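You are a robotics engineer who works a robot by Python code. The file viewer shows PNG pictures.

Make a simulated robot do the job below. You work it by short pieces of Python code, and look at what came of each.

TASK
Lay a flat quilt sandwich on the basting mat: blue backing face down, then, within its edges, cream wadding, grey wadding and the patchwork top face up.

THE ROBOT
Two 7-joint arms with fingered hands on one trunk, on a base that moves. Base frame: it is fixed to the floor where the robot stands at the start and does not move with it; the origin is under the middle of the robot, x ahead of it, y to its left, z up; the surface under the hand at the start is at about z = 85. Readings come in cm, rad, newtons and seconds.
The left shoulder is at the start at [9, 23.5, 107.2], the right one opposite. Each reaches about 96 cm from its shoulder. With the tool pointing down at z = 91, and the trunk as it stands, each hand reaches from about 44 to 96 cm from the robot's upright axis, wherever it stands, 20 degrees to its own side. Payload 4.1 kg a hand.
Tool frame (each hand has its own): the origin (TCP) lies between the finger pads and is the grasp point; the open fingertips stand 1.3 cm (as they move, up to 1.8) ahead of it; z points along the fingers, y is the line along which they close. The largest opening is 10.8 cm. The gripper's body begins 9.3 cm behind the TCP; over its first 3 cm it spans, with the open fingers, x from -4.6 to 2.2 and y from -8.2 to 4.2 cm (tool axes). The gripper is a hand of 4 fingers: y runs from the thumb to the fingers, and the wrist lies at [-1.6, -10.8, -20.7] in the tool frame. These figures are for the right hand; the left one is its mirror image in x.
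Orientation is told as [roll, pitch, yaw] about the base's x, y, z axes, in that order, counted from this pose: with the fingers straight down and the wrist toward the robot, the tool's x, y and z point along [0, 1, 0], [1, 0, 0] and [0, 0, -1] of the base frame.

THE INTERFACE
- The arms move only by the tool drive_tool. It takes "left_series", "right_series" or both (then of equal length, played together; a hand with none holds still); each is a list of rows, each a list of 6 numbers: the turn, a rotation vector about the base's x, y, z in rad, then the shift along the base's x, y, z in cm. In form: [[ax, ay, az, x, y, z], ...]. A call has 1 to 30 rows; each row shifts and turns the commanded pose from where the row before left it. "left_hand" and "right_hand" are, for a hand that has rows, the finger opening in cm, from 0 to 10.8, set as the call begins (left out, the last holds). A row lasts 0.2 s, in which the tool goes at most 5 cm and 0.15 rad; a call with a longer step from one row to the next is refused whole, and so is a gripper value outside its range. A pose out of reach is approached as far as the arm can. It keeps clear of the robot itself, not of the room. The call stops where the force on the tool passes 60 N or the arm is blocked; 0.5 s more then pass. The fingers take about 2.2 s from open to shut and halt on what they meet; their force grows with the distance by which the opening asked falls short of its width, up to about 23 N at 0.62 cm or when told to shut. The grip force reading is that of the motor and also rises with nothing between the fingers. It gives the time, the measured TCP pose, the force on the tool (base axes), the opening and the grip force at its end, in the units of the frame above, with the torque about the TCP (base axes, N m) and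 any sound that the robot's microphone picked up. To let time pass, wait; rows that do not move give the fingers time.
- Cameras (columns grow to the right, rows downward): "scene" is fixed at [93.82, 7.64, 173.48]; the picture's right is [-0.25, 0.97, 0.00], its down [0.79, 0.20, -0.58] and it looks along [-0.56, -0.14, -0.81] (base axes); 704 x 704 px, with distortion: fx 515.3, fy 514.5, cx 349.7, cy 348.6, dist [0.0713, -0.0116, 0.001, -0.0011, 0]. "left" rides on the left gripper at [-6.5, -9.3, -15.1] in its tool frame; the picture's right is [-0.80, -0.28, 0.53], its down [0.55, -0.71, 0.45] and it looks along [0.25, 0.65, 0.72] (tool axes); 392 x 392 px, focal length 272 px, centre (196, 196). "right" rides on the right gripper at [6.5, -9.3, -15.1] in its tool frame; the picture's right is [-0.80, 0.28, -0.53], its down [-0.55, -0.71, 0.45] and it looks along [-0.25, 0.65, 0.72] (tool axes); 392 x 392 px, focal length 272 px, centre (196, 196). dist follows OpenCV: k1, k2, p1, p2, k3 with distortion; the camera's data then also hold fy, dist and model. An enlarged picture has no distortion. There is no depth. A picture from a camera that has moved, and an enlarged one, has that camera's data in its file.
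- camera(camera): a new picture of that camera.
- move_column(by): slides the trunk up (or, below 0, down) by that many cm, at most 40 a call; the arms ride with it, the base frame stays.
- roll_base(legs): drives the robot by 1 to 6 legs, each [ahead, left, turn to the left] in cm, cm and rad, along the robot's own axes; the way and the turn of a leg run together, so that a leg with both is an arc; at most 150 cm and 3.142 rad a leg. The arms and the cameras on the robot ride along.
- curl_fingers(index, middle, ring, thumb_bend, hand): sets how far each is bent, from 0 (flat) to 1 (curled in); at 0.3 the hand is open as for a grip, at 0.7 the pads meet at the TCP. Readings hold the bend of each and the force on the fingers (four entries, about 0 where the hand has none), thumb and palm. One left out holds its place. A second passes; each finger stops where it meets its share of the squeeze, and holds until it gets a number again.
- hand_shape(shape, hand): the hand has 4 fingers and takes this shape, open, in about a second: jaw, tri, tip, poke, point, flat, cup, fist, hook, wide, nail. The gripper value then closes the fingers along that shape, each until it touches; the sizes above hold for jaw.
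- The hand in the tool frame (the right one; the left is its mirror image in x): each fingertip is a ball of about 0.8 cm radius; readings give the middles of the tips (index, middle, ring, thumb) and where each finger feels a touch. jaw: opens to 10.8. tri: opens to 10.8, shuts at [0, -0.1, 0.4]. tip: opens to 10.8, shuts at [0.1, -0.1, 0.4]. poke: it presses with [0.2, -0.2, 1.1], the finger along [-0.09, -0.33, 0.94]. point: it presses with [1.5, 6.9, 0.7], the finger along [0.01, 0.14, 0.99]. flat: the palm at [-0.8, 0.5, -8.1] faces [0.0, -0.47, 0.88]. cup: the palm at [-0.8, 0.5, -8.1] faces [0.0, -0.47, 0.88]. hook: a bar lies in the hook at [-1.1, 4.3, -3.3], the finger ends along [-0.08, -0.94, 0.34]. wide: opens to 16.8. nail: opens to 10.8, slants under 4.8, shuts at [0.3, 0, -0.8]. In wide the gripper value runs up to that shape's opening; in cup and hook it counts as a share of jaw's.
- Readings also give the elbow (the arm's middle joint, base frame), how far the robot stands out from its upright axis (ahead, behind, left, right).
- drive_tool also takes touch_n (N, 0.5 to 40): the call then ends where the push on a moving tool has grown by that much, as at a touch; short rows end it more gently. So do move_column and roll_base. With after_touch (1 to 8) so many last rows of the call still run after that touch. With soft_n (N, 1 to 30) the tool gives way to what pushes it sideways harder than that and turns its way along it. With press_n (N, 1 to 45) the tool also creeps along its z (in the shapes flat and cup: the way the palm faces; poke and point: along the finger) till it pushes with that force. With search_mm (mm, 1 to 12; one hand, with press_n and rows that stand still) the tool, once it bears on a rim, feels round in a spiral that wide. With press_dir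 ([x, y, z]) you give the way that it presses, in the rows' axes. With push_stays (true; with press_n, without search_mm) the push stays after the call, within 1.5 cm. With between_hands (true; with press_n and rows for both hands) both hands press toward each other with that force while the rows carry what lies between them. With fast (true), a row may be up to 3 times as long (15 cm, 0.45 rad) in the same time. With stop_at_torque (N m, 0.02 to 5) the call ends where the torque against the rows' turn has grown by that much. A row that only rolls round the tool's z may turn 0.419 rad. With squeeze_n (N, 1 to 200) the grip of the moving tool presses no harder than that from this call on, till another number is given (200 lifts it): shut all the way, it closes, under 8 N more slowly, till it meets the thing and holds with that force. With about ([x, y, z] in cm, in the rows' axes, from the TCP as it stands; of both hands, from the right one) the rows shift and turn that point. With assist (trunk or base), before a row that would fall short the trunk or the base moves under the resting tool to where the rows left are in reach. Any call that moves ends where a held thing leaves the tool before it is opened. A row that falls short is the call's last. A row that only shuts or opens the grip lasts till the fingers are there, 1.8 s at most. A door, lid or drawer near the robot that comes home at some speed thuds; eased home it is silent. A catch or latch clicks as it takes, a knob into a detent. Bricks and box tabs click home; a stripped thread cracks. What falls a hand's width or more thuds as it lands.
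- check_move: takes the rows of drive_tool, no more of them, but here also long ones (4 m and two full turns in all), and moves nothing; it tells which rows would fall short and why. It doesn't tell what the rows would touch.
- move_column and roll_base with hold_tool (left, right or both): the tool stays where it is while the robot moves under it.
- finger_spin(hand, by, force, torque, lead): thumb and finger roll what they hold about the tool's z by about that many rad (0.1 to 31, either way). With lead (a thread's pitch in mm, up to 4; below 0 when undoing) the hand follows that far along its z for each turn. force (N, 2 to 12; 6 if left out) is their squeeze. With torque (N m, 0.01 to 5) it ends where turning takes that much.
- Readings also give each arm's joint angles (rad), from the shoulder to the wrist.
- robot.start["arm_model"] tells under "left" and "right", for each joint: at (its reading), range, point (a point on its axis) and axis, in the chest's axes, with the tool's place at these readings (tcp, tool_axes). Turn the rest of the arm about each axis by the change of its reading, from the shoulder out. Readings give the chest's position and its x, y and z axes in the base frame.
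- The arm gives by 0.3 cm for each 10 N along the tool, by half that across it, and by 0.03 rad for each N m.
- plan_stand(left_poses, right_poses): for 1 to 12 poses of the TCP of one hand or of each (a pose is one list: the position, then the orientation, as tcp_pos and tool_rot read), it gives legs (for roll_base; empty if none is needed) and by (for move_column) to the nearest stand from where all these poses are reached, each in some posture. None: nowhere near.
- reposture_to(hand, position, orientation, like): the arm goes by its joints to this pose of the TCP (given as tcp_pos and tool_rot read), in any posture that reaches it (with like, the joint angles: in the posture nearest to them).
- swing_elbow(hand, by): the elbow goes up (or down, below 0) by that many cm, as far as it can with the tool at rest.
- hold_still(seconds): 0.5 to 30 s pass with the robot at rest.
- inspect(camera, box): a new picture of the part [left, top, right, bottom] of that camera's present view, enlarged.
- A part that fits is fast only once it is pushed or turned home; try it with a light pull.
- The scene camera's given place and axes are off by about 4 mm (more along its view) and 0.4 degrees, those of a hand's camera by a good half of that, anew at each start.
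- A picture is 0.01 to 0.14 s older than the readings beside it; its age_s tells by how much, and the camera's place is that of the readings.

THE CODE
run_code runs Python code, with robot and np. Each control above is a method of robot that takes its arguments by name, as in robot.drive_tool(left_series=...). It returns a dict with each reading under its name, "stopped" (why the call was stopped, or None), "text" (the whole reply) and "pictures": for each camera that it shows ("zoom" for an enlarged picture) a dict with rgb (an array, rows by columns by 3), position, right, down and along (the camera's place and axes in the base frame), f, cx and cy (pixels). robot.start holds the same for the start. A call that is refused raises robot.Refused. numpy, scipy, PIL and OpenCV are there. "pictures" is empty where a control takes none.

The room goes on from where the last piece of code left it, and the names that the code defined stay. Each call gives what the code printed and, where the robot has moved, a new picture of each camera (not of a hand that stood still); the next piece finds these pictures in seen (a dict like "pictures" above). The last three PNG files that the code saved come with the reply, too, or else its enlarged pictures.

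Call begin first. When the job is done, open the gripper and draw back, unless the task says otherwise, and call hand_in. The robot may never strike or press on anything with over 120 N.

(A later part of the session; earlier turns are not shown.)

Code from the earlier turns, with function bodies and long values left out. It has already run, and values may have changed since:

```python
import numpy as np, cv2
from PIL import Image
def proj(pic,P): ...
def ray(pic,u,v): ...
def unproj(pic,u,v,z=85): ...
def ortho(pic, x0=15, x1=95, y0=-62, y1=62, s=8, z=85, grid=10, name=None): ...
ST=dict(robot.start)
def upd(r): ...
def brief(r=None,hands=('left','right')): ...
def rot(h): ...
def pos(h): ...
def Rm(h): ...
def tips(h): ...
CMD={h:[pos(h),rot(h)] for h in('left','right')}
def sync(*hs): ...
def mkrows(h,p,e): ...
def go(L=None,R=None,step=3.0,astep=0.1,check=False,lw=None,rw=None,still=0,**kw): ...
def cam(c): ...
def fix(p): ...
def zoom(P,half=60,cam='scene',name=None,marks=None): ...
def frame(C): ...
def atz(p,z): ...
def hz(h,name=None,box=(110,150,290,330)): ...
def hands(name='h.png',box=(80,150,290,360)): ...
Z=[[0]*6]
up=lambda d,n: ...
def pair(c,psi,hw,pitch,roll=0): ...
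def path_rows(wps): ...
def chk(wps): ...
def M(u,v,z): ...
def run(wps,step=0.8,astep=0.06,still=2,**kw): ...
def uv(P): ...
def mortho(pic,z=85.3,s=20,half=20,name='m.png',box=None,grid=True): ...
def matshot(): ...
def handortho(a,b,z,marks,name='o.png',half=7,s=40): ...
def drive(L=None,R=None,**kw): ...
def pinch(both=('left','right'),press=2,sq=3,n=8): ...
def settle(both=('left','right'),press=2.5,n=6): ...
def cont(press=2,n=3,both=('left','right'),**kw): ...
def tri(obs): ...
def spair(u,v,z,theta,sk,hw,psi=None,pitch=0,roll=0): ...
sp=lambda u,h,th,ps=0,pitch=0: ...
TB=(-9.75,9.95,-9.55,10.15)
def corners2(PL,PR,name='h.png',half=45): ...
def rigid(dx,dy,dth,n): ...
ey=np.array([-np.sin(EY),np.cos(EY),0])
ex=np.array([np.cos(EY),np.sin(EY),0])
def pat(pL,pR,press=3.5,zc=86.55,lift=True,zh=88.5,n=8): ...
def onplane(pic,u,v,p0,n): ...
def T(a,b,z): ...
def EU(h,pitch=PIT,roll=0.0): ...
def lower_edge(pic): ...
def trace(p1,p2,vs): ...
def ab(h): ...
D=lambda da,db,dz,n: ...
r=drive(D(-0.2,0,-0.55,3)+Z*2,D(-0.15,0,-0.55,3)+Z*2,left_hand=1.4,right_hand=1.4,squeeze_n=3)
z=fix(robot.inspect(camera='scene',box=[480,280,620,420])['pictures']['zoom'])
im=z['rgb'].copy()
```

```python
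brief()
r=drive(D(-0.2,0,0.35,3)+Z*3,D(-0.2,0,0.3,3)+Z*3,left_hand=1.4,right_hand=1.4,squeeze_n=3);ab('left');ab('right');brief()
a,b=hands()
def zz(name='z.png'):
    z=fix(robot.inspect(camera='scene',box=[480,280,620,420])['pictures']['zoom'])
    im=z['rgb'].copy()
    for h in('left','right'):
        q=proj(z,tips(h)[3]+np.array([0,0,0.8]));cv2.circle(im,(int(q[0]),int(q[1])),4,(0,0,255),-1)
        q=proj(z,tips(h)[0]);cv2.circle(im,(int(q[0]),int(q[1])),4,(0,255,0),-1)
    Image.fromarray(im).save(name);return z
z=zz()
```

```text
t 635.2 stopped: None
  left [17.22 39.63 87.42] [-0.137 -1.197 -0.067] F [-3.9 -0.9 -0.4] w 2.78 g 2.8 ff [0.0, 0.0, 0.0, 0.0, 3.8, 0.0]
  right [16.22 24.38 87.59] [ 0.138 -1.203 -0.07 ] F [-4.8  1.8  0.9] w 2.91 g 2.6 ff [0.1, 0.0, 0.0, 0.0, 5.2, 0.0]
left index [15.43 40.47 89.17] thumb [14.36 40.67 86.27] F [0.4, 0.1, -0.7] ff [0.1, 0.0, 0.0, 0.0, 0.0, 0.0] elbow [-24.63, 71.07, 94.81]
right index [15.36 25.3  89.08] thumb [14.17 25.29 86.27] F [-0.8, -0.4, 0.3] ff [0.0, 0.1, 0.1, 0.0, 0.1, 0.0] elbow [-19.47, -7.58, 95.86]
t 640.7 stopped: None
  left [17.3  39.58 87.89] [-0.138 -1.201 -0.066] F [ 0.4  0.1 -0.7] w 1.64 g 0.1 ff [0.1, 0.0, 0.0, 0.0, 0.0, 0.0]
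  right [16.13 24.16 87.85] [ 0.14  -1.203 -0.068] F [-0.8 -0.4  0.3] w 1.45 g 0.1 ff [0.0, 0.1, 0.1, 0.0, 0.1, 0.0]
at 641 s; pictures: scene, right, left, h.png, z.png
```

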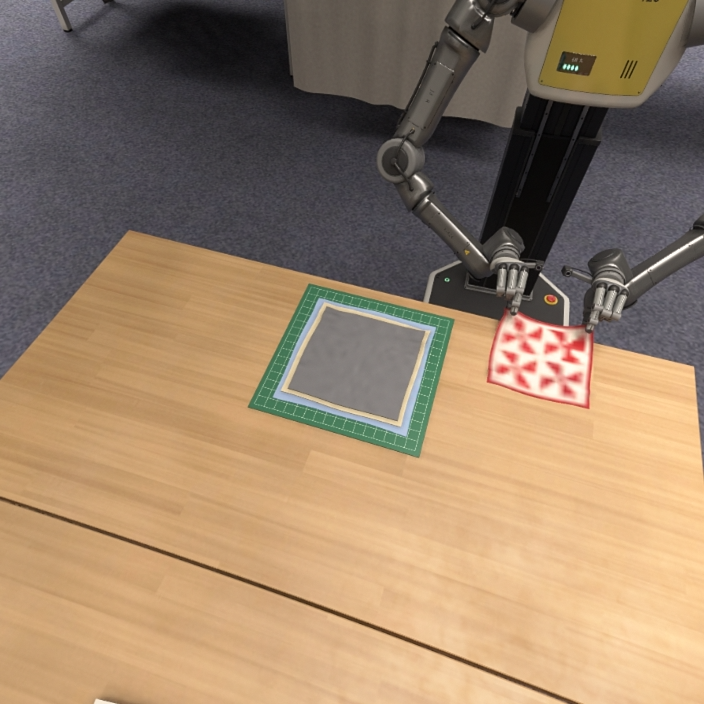

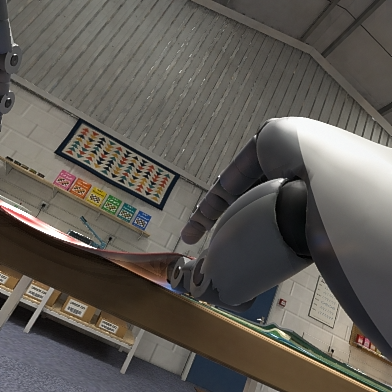

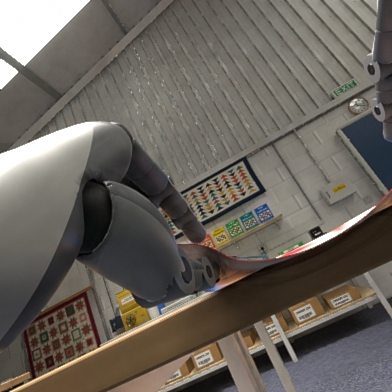

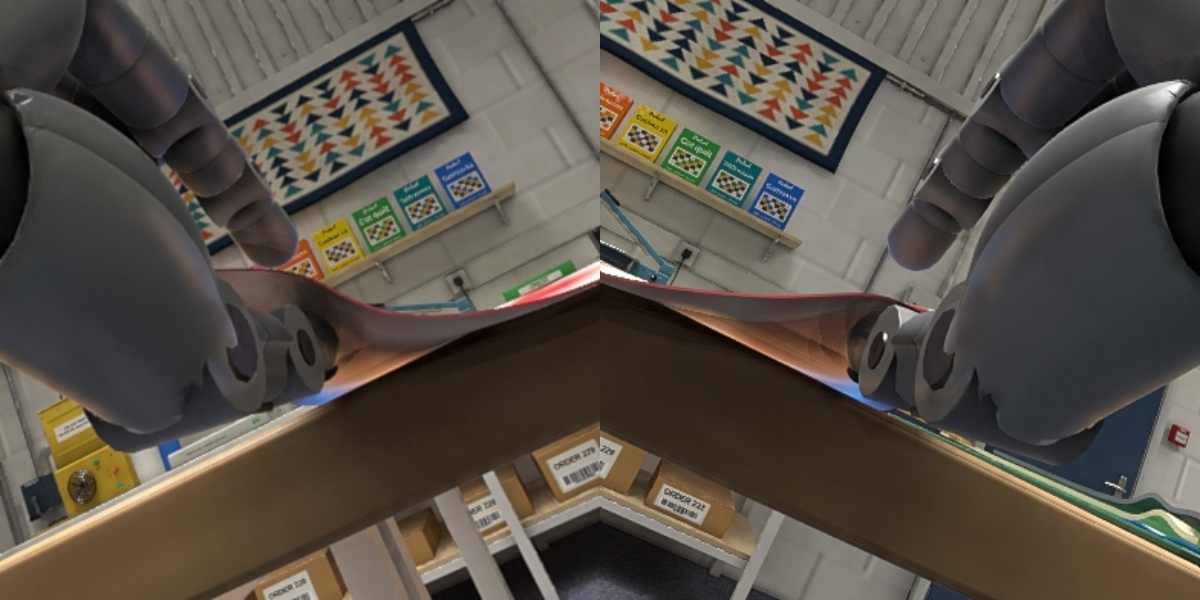

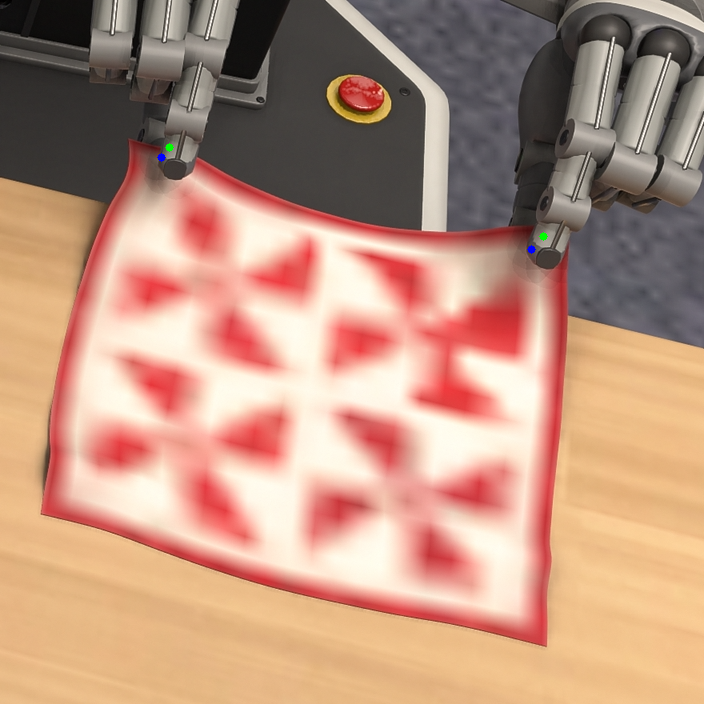

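```python
r=drive(D(-0.05,0,-0.25,4)+Z*5,D(0.05,0,-0.25,4)+Z*5,left_hand=0,right_hand=0,squeeze_n=3);ab('left');ab('right');brief()
a,b=hands();z=zz()
```

```text
left index [15.12 40.36 88.12] thumb [14.49 40.47 86.82] F [0.5, 0.7, 1.0] ff [0.0, 0.1, 0.0, 0.0, 0.0, 0.0] elbow [-24.39, 70.89, 94.95]
right index [15.08 25.44 87.81] thumb [14.75 25.35 86.41] F [0.5, -0.4, 0.6] ff [0.0, 0.1, 0.0, 0.0, 0.0, 0.1] elbow [-19.43, -7.73, 96.11]
t 643.3 stopped: None
  left [17.09 39.53 87.7 ] [-0.138 -1.201 -0.066] F [0.5 0.7 1. ] w 0.0 g 2.3 ff [0.0, 0.1, 0.0, 0.0, 0.0, 0.0]
  right [16.32 24.18 87.6 ] [ 0.138 -1.203 -0.068] F [ 0.5 -0.4  0.6] w 0.0 g 3.4 ff [0.0, 0.1, 0.0, 0.0, 0.0, 0.1]
at 643 s; pictures: scene, right, left, h.png, z.png
```

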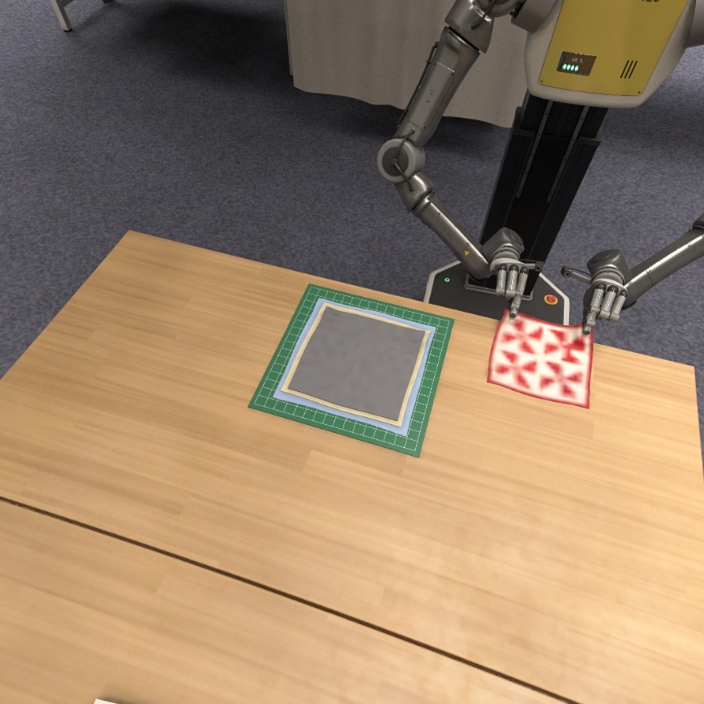

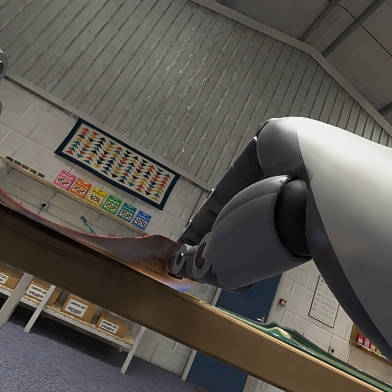

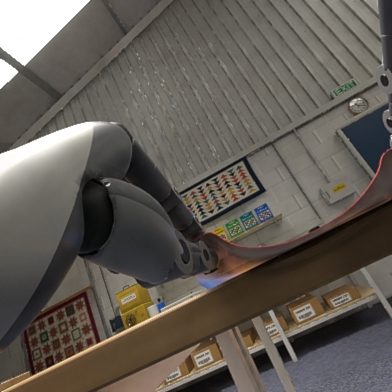

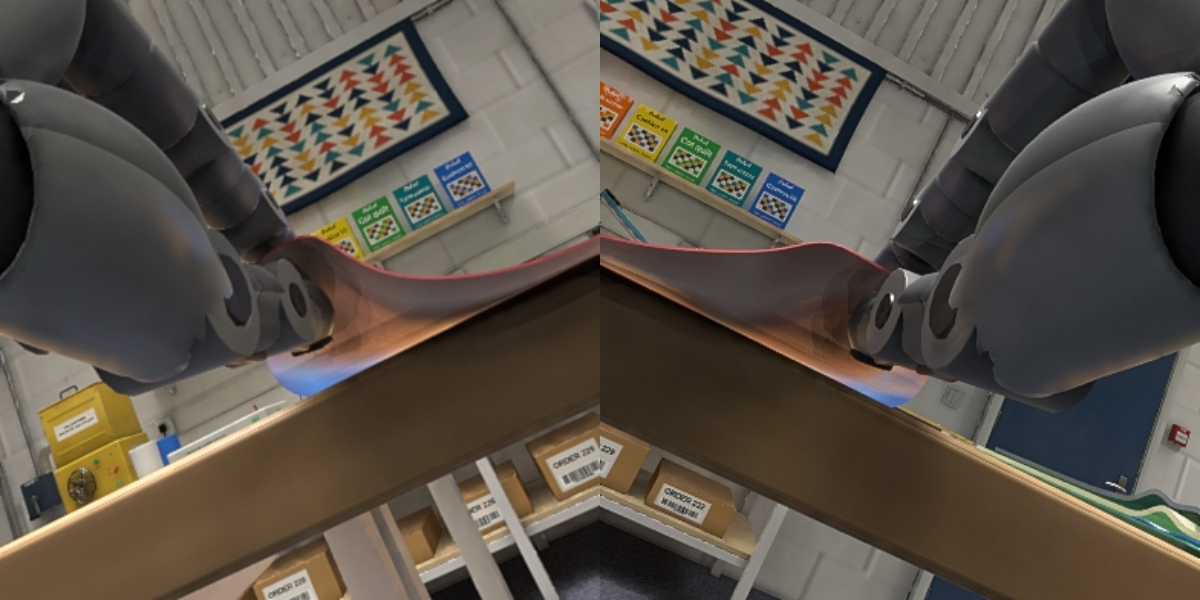

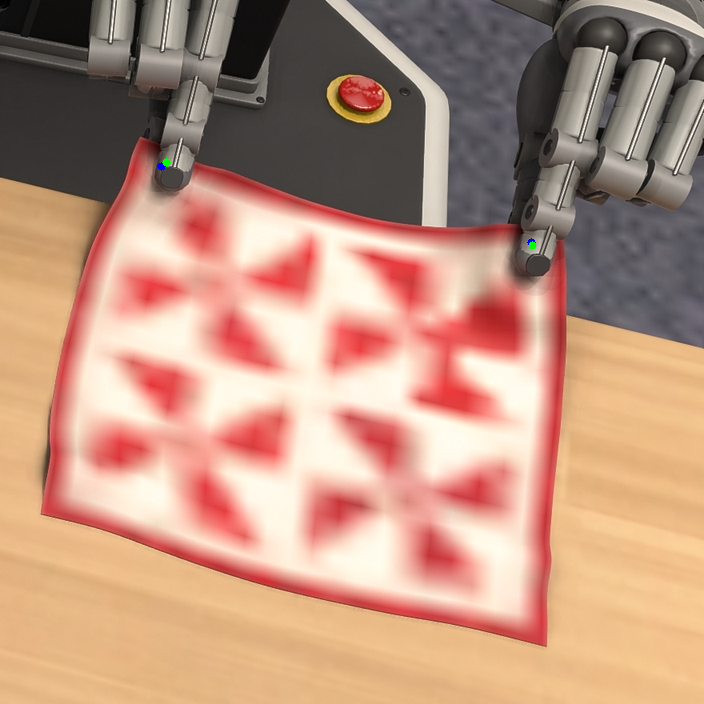

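```python
for h in('left','right'):
    p=CMD[h][0];print(h,p@ex,p@ey,p[2])
r=drive(D(0.5,0.2,4,8)+Z*2,D(0.5,-0.2,4,8)+Z*2);ab('left');ab('right');brief()
a,b=hands();z=zz()
```

```text
left 14.60000000000002 40.500000000000014 87.45000000000005
right 14.520000000000005 25.299999999999997 87.59999999999994
left index [15.7  40.38 92.02] thumb [15.07 40.49 90.72] F [-1.0, -0.6, 0.0] ff [0.2, 0.0, 0.0, 0.0, 0.0, 0.0] elbow [-25.01, 71.58, 94.93]
right index [15.52 25.29 91.77] thumb [15.19 25.2  90.37] F [-0.6, -0.6, 0.0] ff [0.0, 0.1, 0.0, 0.1, 0.1, 0.2] elbow [-19.33, -8.9, 96.3]
t 645.4 stopped: None
  left [17.67 39.51 91.6 ] [-0.138 -1.2   -0.066] F [-1.  -0.6  0. ] w 0.0 g 2.5 ff [0.2, 0.0, 0.0, 0.0, 0.0, 0.0]
  right [16.75 24.   91.56] [ 0.139 -1.202 -0.067] F [-0.6 -0.6  0. ] w 0.0 g 3.0 ff [0.0, 0.1, 0.0, 0.1, 0.1, 0.2]
at 645 s; pictures: scene, right, left, h.png, z.png
```

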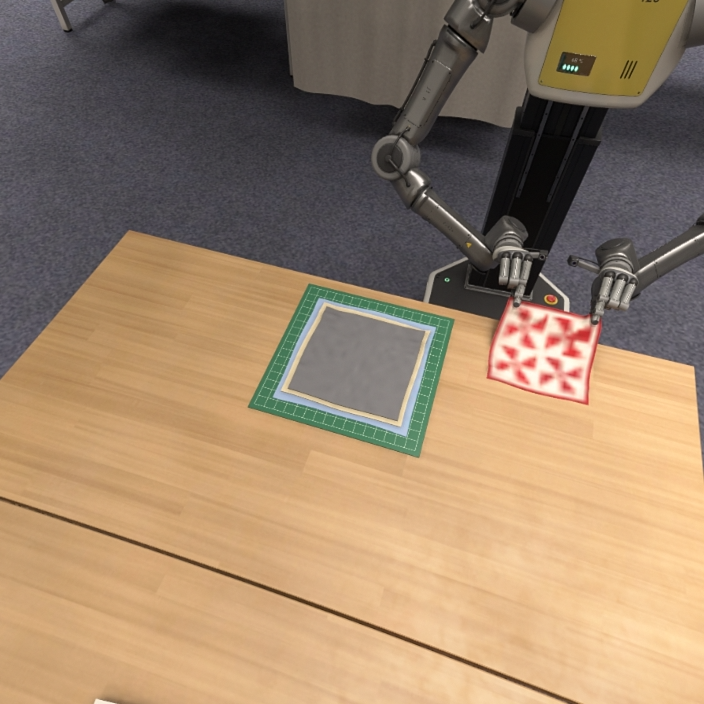

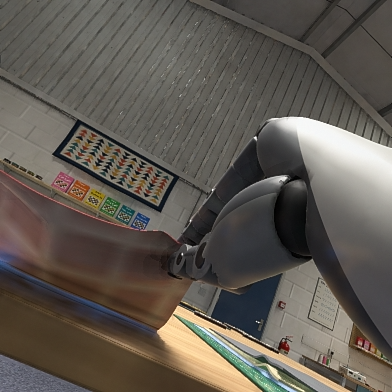

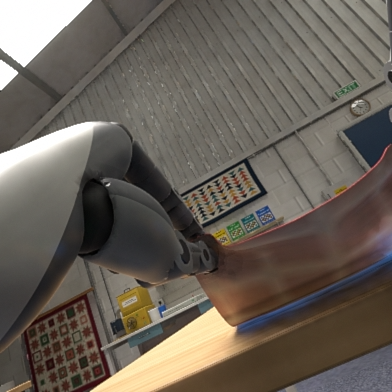

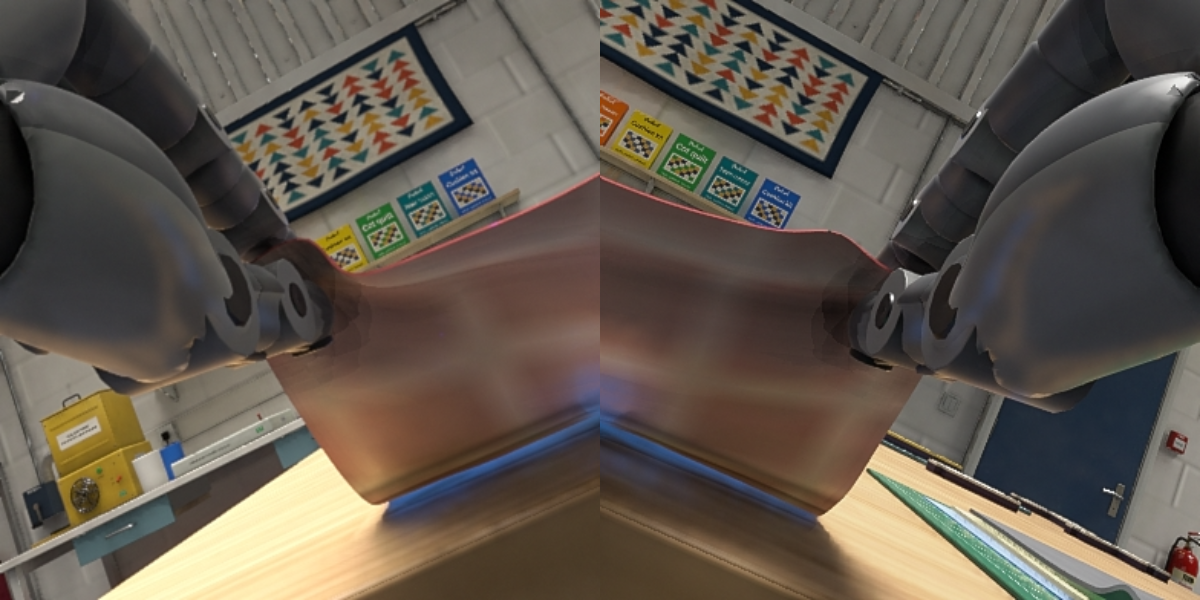

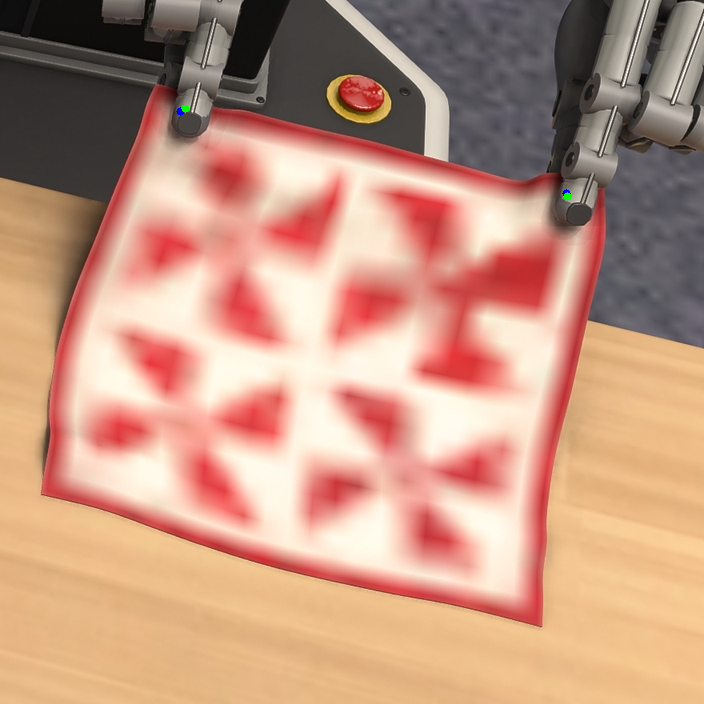

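```python
HW=7.8
def tp(a,z,pitch,b=32.9): return dict(L=(T(a,b+HW,z),EU('left',pitch,0.14)),R=(T(a,b-HW,z),EU('right',pitch,0.14)))
w=[tp(17,96,-1.1),tp(20.5,100.5,-0.95),tp(24,104,-0.8),tp(25,109,-0.7)]
print(chk(w))
r=run(w,step=0.9,astep=0.03);ab('left');ab('right');brief()
```

```text
every row is in reach
left fingertips at the last pose, as now bent (base frame): [[28.3, 38.7, 109.3], [23.6, 40.8, 113.2], [23.2, 42.8, 113.4], [27.1, 38.7, 108.4]]
right fingertips at the last pose, as now bent (base frame): [[27.3, 23.5, 109.0], [22.7, 21.9, 113.0], [22.1, 20.0, 113.3], [26.3, 23.5, 108.0]]
left index [ 25.64  40.54 109.27] thumb [ 24.38  40.59 108.32] F [0.1, 0.1, 0.2] ff [0.1, 0.1, 0.0, 0.1, 0.0, 0.0] elbow [-9.72, 70.73, 103.41]
right index [ 25.36  25.22 109.04] thumb [ 24.39  25.14 107.96] F [0.6, 0.7, -0.1] ff [0.0, 0.0, 0.0, 0.0, 0.0, 0.0] elbow [-7.56, -8.3, 104.72]
t 650.9 stopped: None
  left [ 27.4   38.95 109.14] [-0.137 -0.701 -0.073] F [0.1 0.1 0.2] w 0.0 g 3.0 ff [0.1, 0.1, 0.0, 0.1, 0.0, 0.0]
  right [ 26.51  23.28 109.05] [ 0.14  -0.701 -0.064] F [ 0.6  0.7 -0.1] w 0.0 g 3.1 ff [0.0, 0.0, 0.0, 0.0, 0.0, 0.0]
at 651 s; pictures: scene, right, left
```

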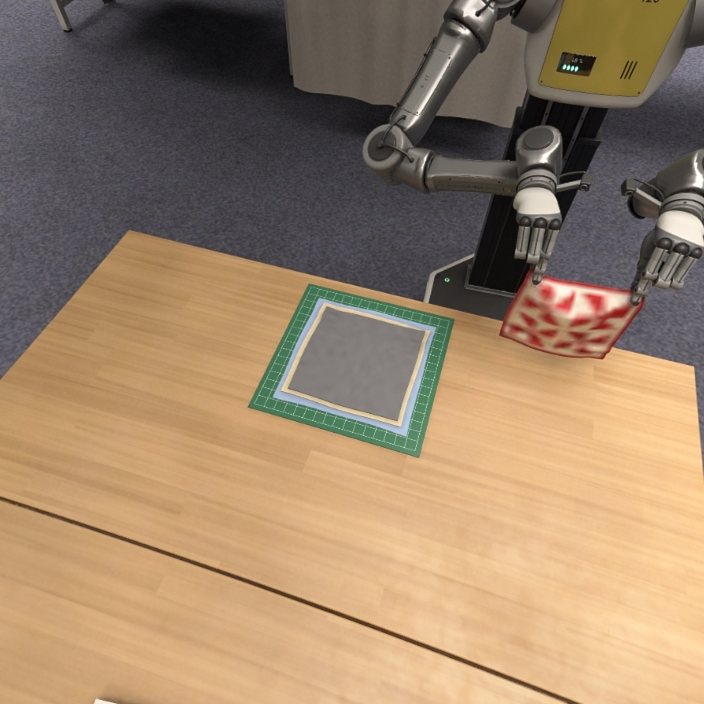

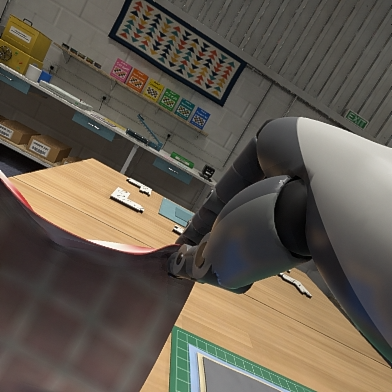

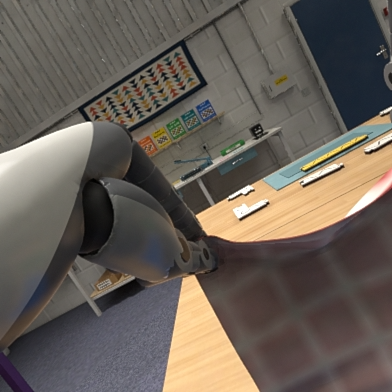

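```python
STACK0=matshot()
r=robot.roll_base(legs=[[1.0,-35.0,0.0]]);upd(r);sync();brief();print(r['robot x, y, heading'],r['stopped'])
r=robot.roll_base(legs=[[6.0,0,0.0]]);upd(r);sync();brief();print(r['robot x, y, heading'],r['stopped'])
mortho(STACK0,86.15,box=TB)
```

```text
t 653.8 stopped: None
  left [ 28.05   4.89 109.34] [-0.147 -0.704 -0.065] F [0.  0.3 0.1] w 0.0 g 3.4 ff [0.0, 0.0, 0.1, 0.1, 0.0, 0.0]
  right [ 27.11 -10.78 109.15] [ 0.14  -0.702 -0.06 ] F [-0.3 -0.4 -0.9] w 0.0 g 3.4 ff [0.0, 0.0, 0.0, 0.1, 0.1, 0.0]
[-40.91, -3.88, -0.008] None
t 655.5 stopped: None
  left [ 34.02   4.65 109.23] [-0.143 -0.704 -0.064] F [-1.  -0.9  0.3] w 0.0 g 3.0 ff [0.0, 0.1, 0.0, 0.1, 0.0, 0.0]
  right [ 33.13 -10.91 108.96] [ 0.141 -0.702 -0.06 ] F [-0.4  0.3 -0.7] w 0.0 g 3.1 ff [0.1, 0.0, 0.0, 0.1, 0.0, 0.1]
[-35.17, -3.85, -0.006] None
at 656 s; pictures: scene, right, left, m.png
```

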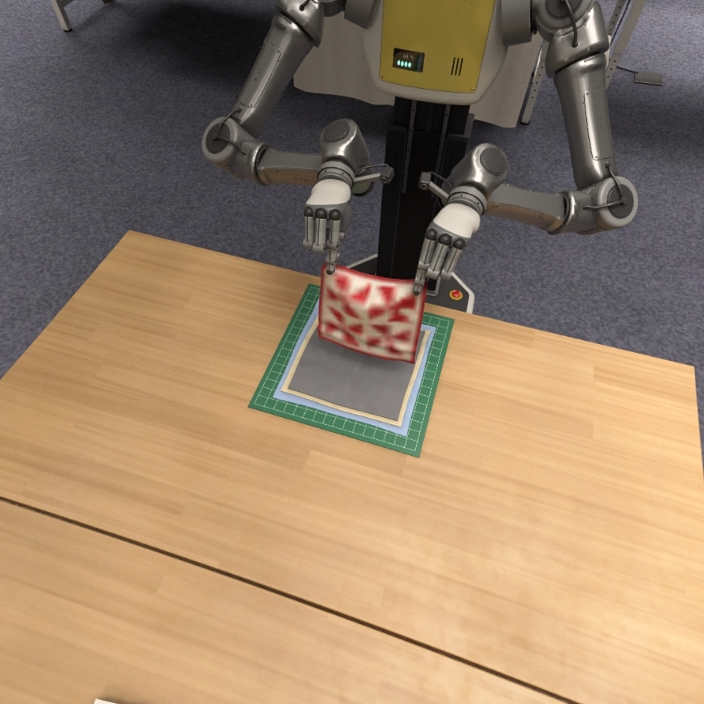

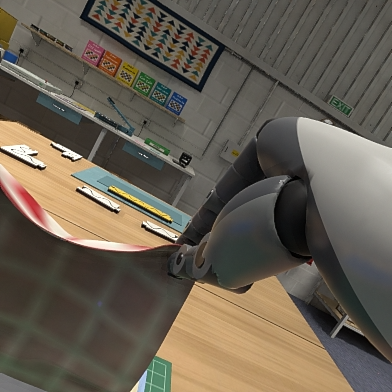

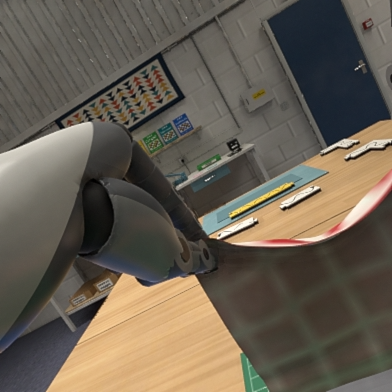

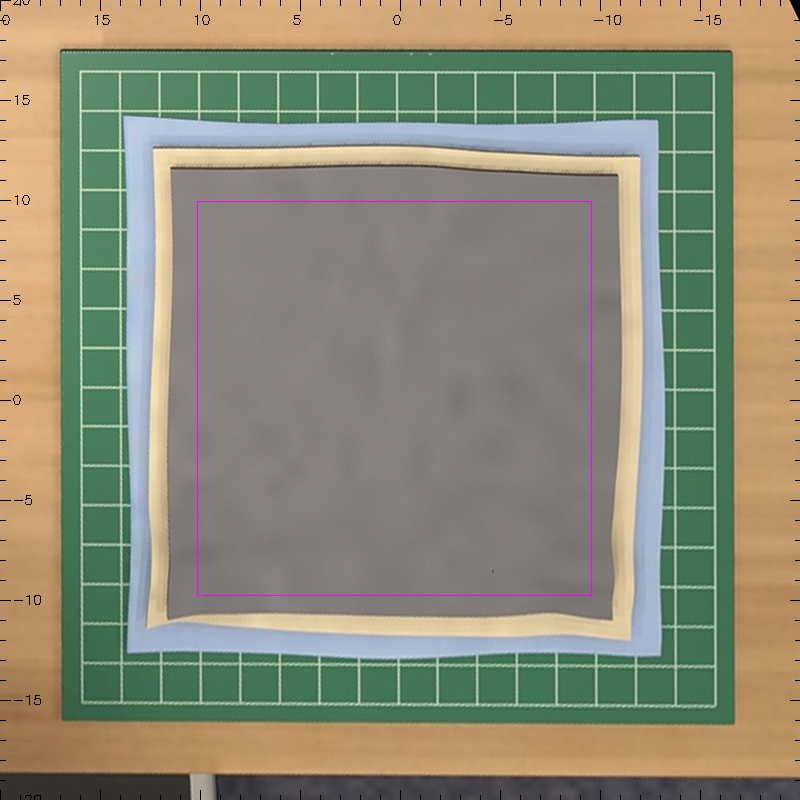

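```python
r=robot.hold_still(seconds=1.0);upd(r)
def cen(): return (pos('left')+pos('right'))/2
zA=fix(robot.inspect(camera='scene',box=[290,240,450,400])['pictures']['zoom']);cA=cen();Image.fromarray(zA['rgb']).save('zA.png')
w=[spair(11.5,0.3,107.5,0,0,HW,pitch=-0.7,roll=-0.14)]
print(w);print(chk(w))
r=run(w,step=0.8);r=robot.hold_still(seconds=1.5);upd(r);brief();print(ST['left_elbow'],ST['right_elbow'])
zB=fix(robot.inspect(camera='scene',box=[260,300,430,470])['pictures']['zoom']);cB=cen();Image.fromarray(zB['rgb']).save('zB.png')
print(uv(cA),cA,uv(cB),cB)
```

```text
[{'L': (array([ 47.00195466,   2.45561333, 107.5       ]), [-0.14, -0.7, np.float64(-0.06293207692486984)]), 'R': (array([ 46.02086215, -13.11350538, 107.5       ]), [0.14, -0.7, np.float64(-0.06293207692486984)])}]
every row is in reach
left fingertips at the last pose, as now bent (base frame): [[47.9, 2.3, 107.7], [43.2, 4.5, 111.6], [42.7, 6.4, 111.8], [46.6, 2.4, 106.7]]
right fingertips at the last pose, as now bent (base frame): [[46.6, -13.0, 107.6], [42.0, -14.7, 111.5], [41.4, -16.5, 111.8], [45.6, -13.0, 106.6]]
t 664.1 stopped: None
  left [ 47.12   2.4  107.57] [-0.143 -0.702 -0.064] F [-1.6  0.2  0.5] w 0.0 g 3.1 ff [0.1, 0.1, 0.0, 0.1, 0.1, 0.0]
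  right [ 46.02 -13.3  107.4 ] [ 0.141 -0.702 -0.06 ] F [-0.5  0.5  0.7] w 0.0 g 2.9 ff [0.0, 0.0, 0.0, 0.1, 0.1, 0.0]
[2.36, 30.63, 105.95] [2.31, -40.96, 107.4]
[-1.51321873  1.66824614] [ 33.61   -3.145 109.05 ] [11.56608876  0.18287052] [ 46.57   -5.45  107.485]
at 664 s; pictures: scene, right, left, zA.png, zB.png
```

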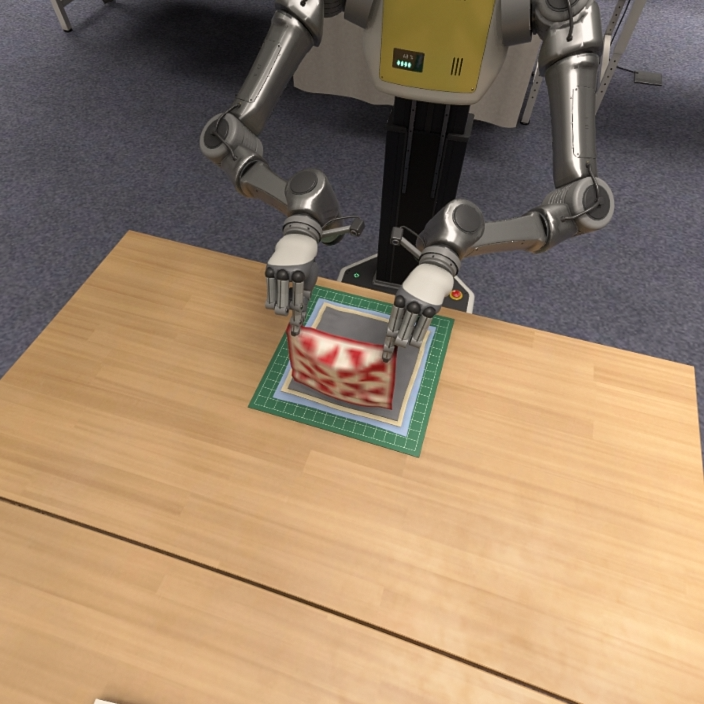

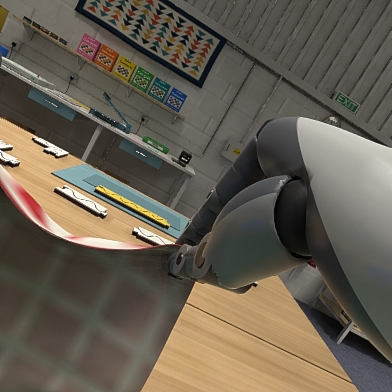

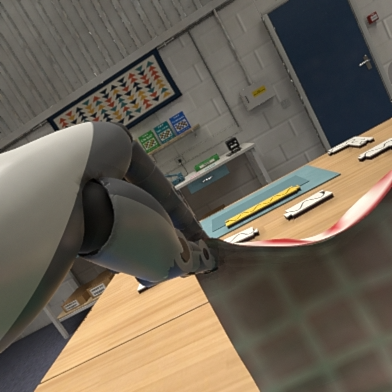

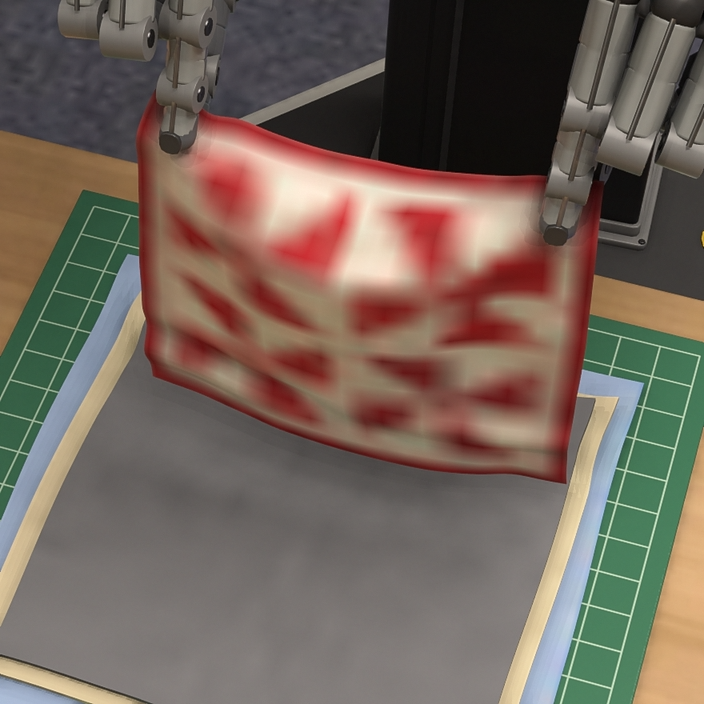

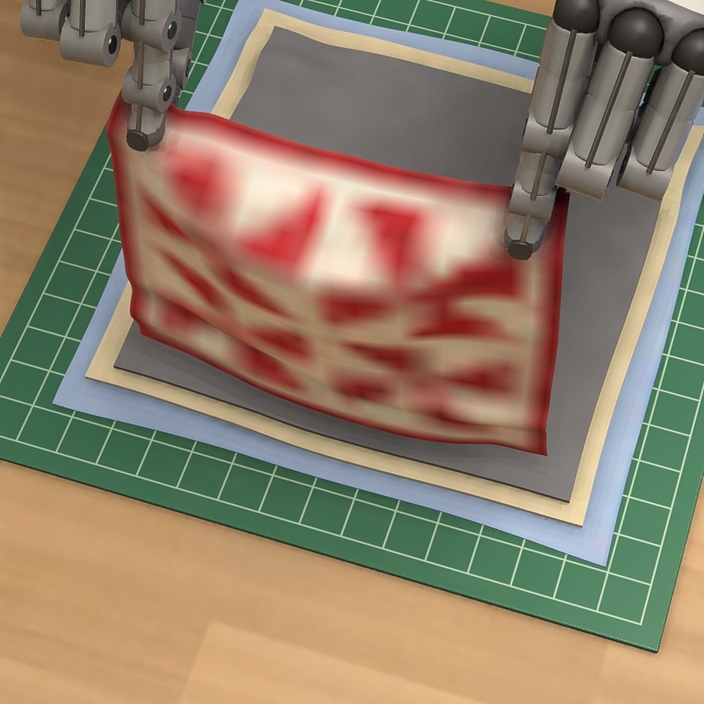

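```python
def shifted(pic,d):
    p=dict(pic);p['position']=np.asarray(pic['position'])+d;return p
zA2=shifted(zA,cB-cA)
for nm,pa,pb in(('R',(153,376),(141,334)),('L',(566,483),(547,455)),('idxR',(171,140),(137,139)),('idxL',(555,235),(519,249)),('mid',(345,451),(330,414))):
    X,e=tri([(zA2,*pa),(zB,*pb)]);print(nm,np.round(uv(X),2),round(X[2],2),e)
for h in('left','right'): print(h,uv(tips(h)[0]),tips(h)[0][2])
```

```text
R [11.49 -8.96] 90.27 [0.04, 0.04]
L [12.77 10.41] 91.92 [0.03, 0.03]
idxR [12.93 -6.96] 107.56 [0.01, 0.01]
idxL [13.97  8.48] 108.46 [0.02, 0.02]
mid [12.66  0.51] 89.98 [0.03, 0.03]
left [12.53439322  7.88918244] 107.69803852887418
right [11.97942347 -7.46871066] 107.38722149339206
at 664 s; pictures: none, as the robot has not moved
```

```python
for nm,p in(('R',(42,494)),('L',(542,627)),('mid',(292,570))):
    X=unproj(z,p[0],p[1],85.1);print(nm,round(X@ex,2),round(X@ey,2))
print('hands then: L',np.array([17.67,39.51,0])@ex,np.array([17.67,39.51,0])@ey,'R',np.array([16.75,24.0,0])@ex,np.array([16.75,24.0,0])@ey)
```

```text
R 31.39 23.42
L 31.45 42.75
mid 31.86 33.3
hands then: L 14.977239309288489 40.60728139967392 R 15.100728589341994 25.070510486845485
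at 664 s; pictures: none, as the robot has not moved
```

```python
HW=7.92;V0=0.1
S=lambda u,z,p,v=None,sk=0: spair(u,V0 if v is None else v,z,0,sk,HW,pitch=p,roll=-0.14)
full=[S(11.5,104.5,-0.7),S(9.2,103.2,-0.7),S(6.8,102.2,-0.72),S(4.8,100.9,-0.75),S(0,97,-0.85),S(-4,93.5,-0.95),S(-7.5,90,-1.0),S(-12,90,-1.0)]
print(chk(full))
r=run(full[:1],step=0.5);r=robot.hold_still(seconds=1.0);upd(r)
m1=matshot();Image.fromarray(m1['rgb']).save('z1.png')
r=run(full[1:3],step=0.4);brief()
m2=matshot();Image.fromarray(m2['rgb']).save('z2.png');mortho(m2,86.15,box=TB)
```

```text
every row is in reach
left fingertips at the last pose, as now bent (base frame): [[24.3, 3.7, 90.5], [18.6, 5.9, 92.8], [18.1, 7.8, 92.8], [23.3, 3.7, 89.2]]
right fingertips at the last pose, as now bent (base frame): [[23.1, -11.8, 90.1], [17.6, -13.5, 92.6], [16.9, -15.3, 92.8], [22.4, -11.9, 88.9]]
t 670.5 stopped: None
  left [ 42.23   2.54 102.23] [-0.135 -0.717 -0.069] F [ 0.1 -0.9 -0.5] w 0.0 g 3.2 ff [0.0, 0.0, 0.0, 0.0, 0.1, 0.1]
  right [ 41.35 -13.41 102.16] [ 0.138 -0.721 -0.059] F [-0.6  0.2  0. ] w 0.0 g 2.8 ff [0.1, 0.0, 0.1, 0.1, 0.0, 0.0]
at 671 s; pictures: scene, right, left, z1.png, z2.png, m.png
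```

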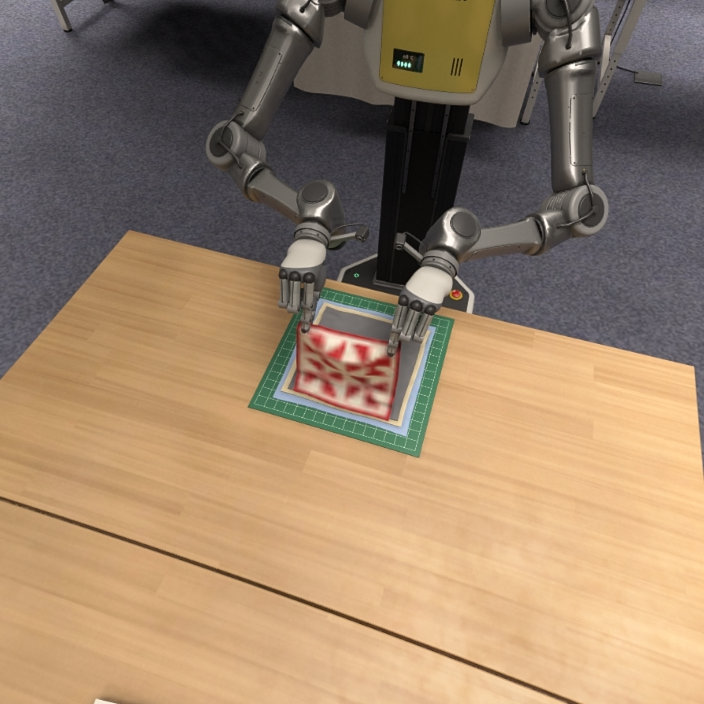

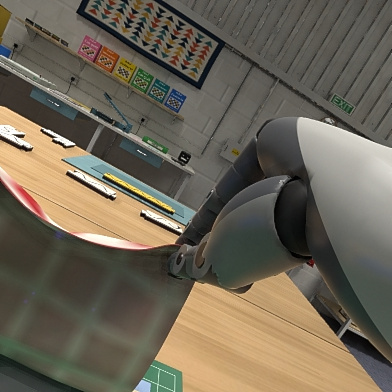

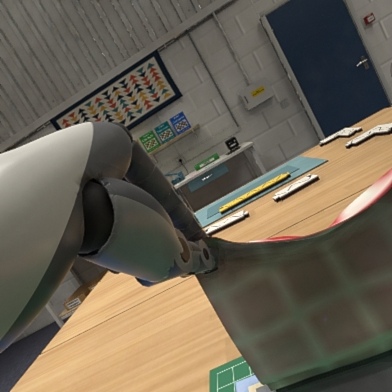

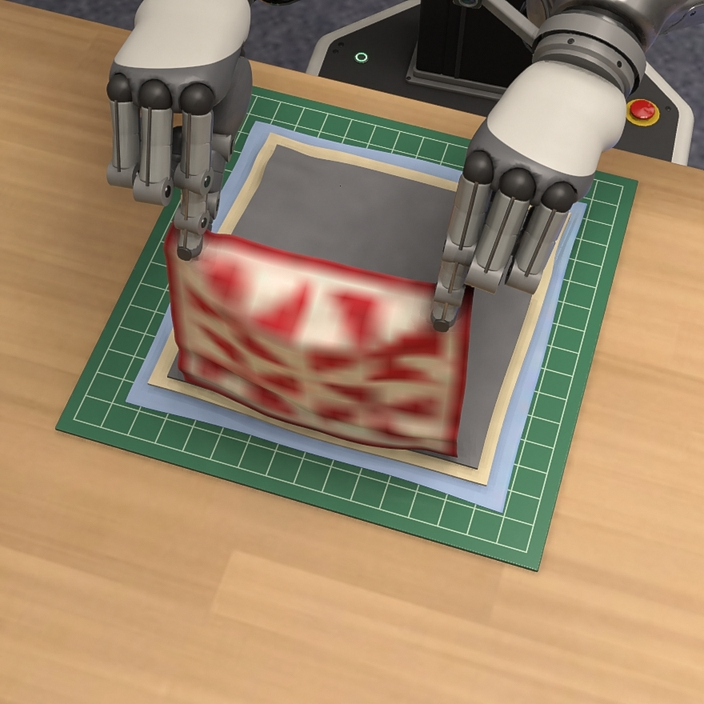

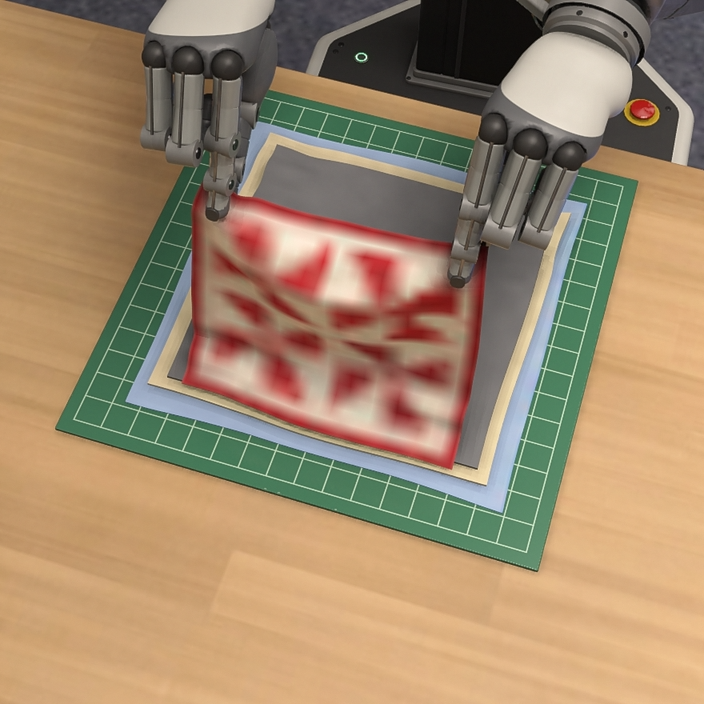

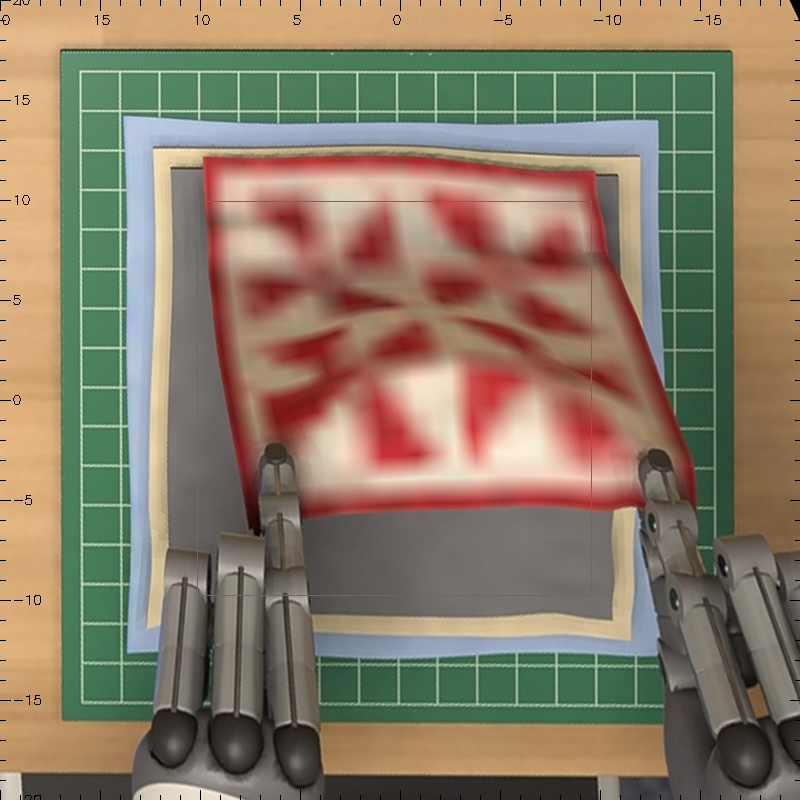

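```python
V0=0.4
r=run([S(5.2,102.3,-0.74)],step=0.25);brief()
m2=matshot();Image.fromarray(m2['rgb']).save('z2.png');mortho(m2,86.15,box=TB)
```

```text
t 672.5 stopped: None
  left [ 40.67   3.05 102.35] [-0.141 -0.737 -0.067] F [-0.2 -0.2  1.6] w 0.0 g 3.0 ff [0.0, 0.0, 0.0, 0.1, 0.0, 0.0]
  right [ 39.76 -12.94 102.18] [ 0.143 -0.736 -0.065] F [-0.1  0.1 -0.3] w 0.0 g 3.2 ff [0.0, 0.0, 0.1, 0.0, 0.0, 0.0]
at 673 s; pictures: scene, right, left, z2.png, m.png
```

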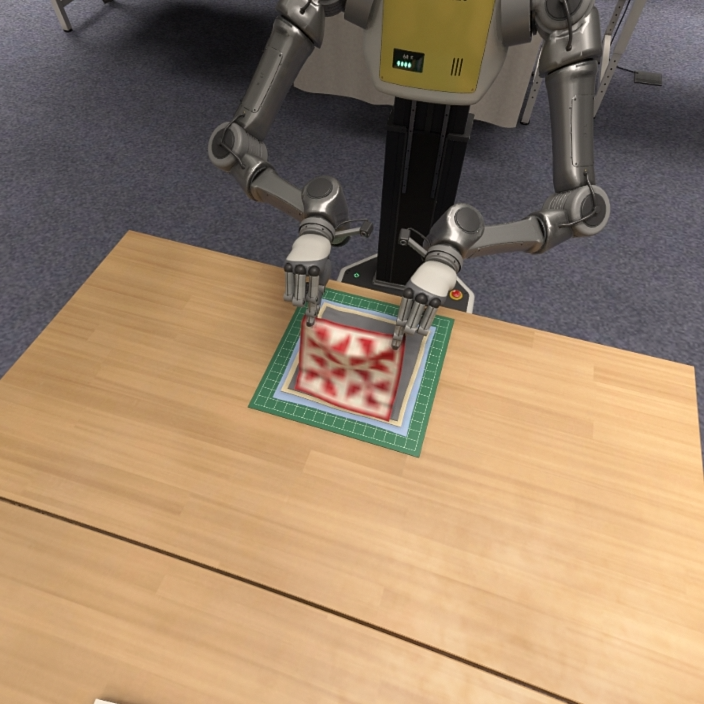

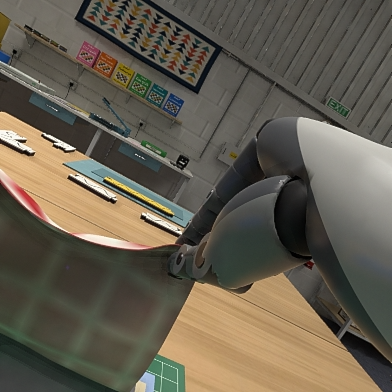

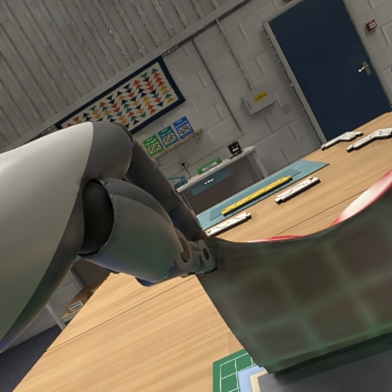

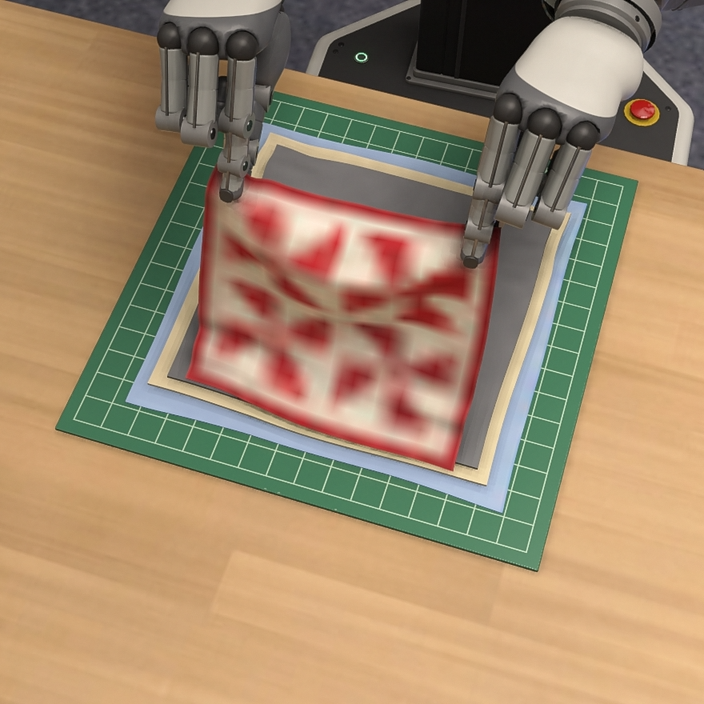

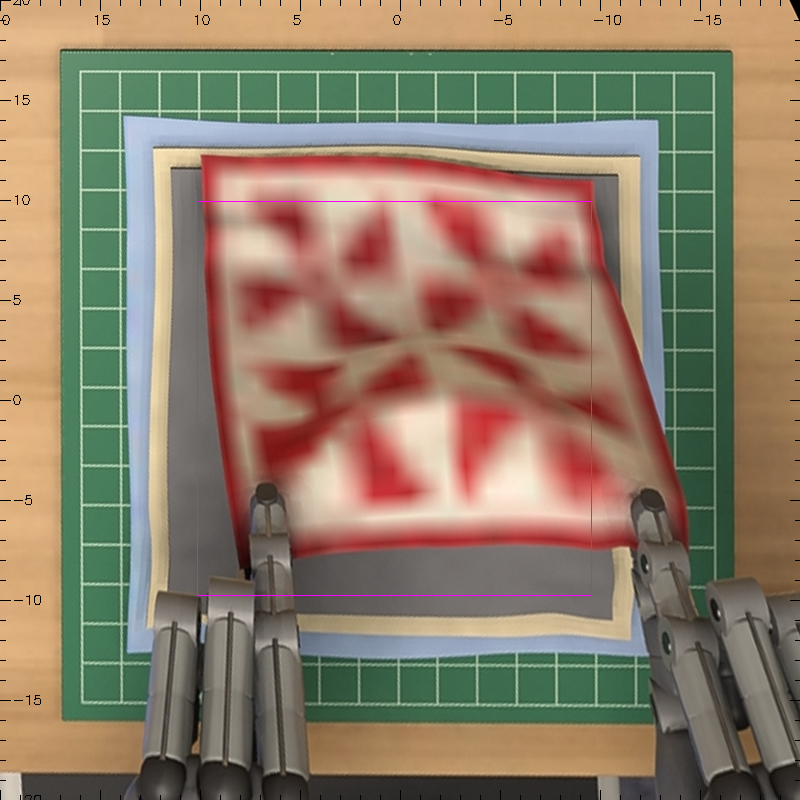

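```python
S=lambda u,z,p,sk=0,th=1.0,v=None: spair(u,V0 if v is None else v,z,th,sk,HW,pitch=p,roll=-0.14)
r=run([S(4.2,102.4,-0.76,-0.3)],step=0.25);brief()
m2=matshot();Image.fromarray(m2['rgb']).save('z2.png');mortho(m2,86.15,box=TB)
```

```text
t 674.3 stopped: None
  left [ 39.59   3.16 102.65] [-0.137 -0.76  -0.067] F [ 0.6 -0.2  0.2] w 0.0 g 2.5 ff [0.0, 0.0, 0.1, 0.0, 0.0, 0.0]
  right [ 38.78 -12.75 102.12] [ 0.142 -0.752 -0.062] F [-0.4  0.3 -1.1] w 0.0 g 3.2 ff [0.0, 0.0, 0.0, 0.0, 0.0, 0.0]
at 674 s; pictures: scene, right, left, z2.png, m.png
```

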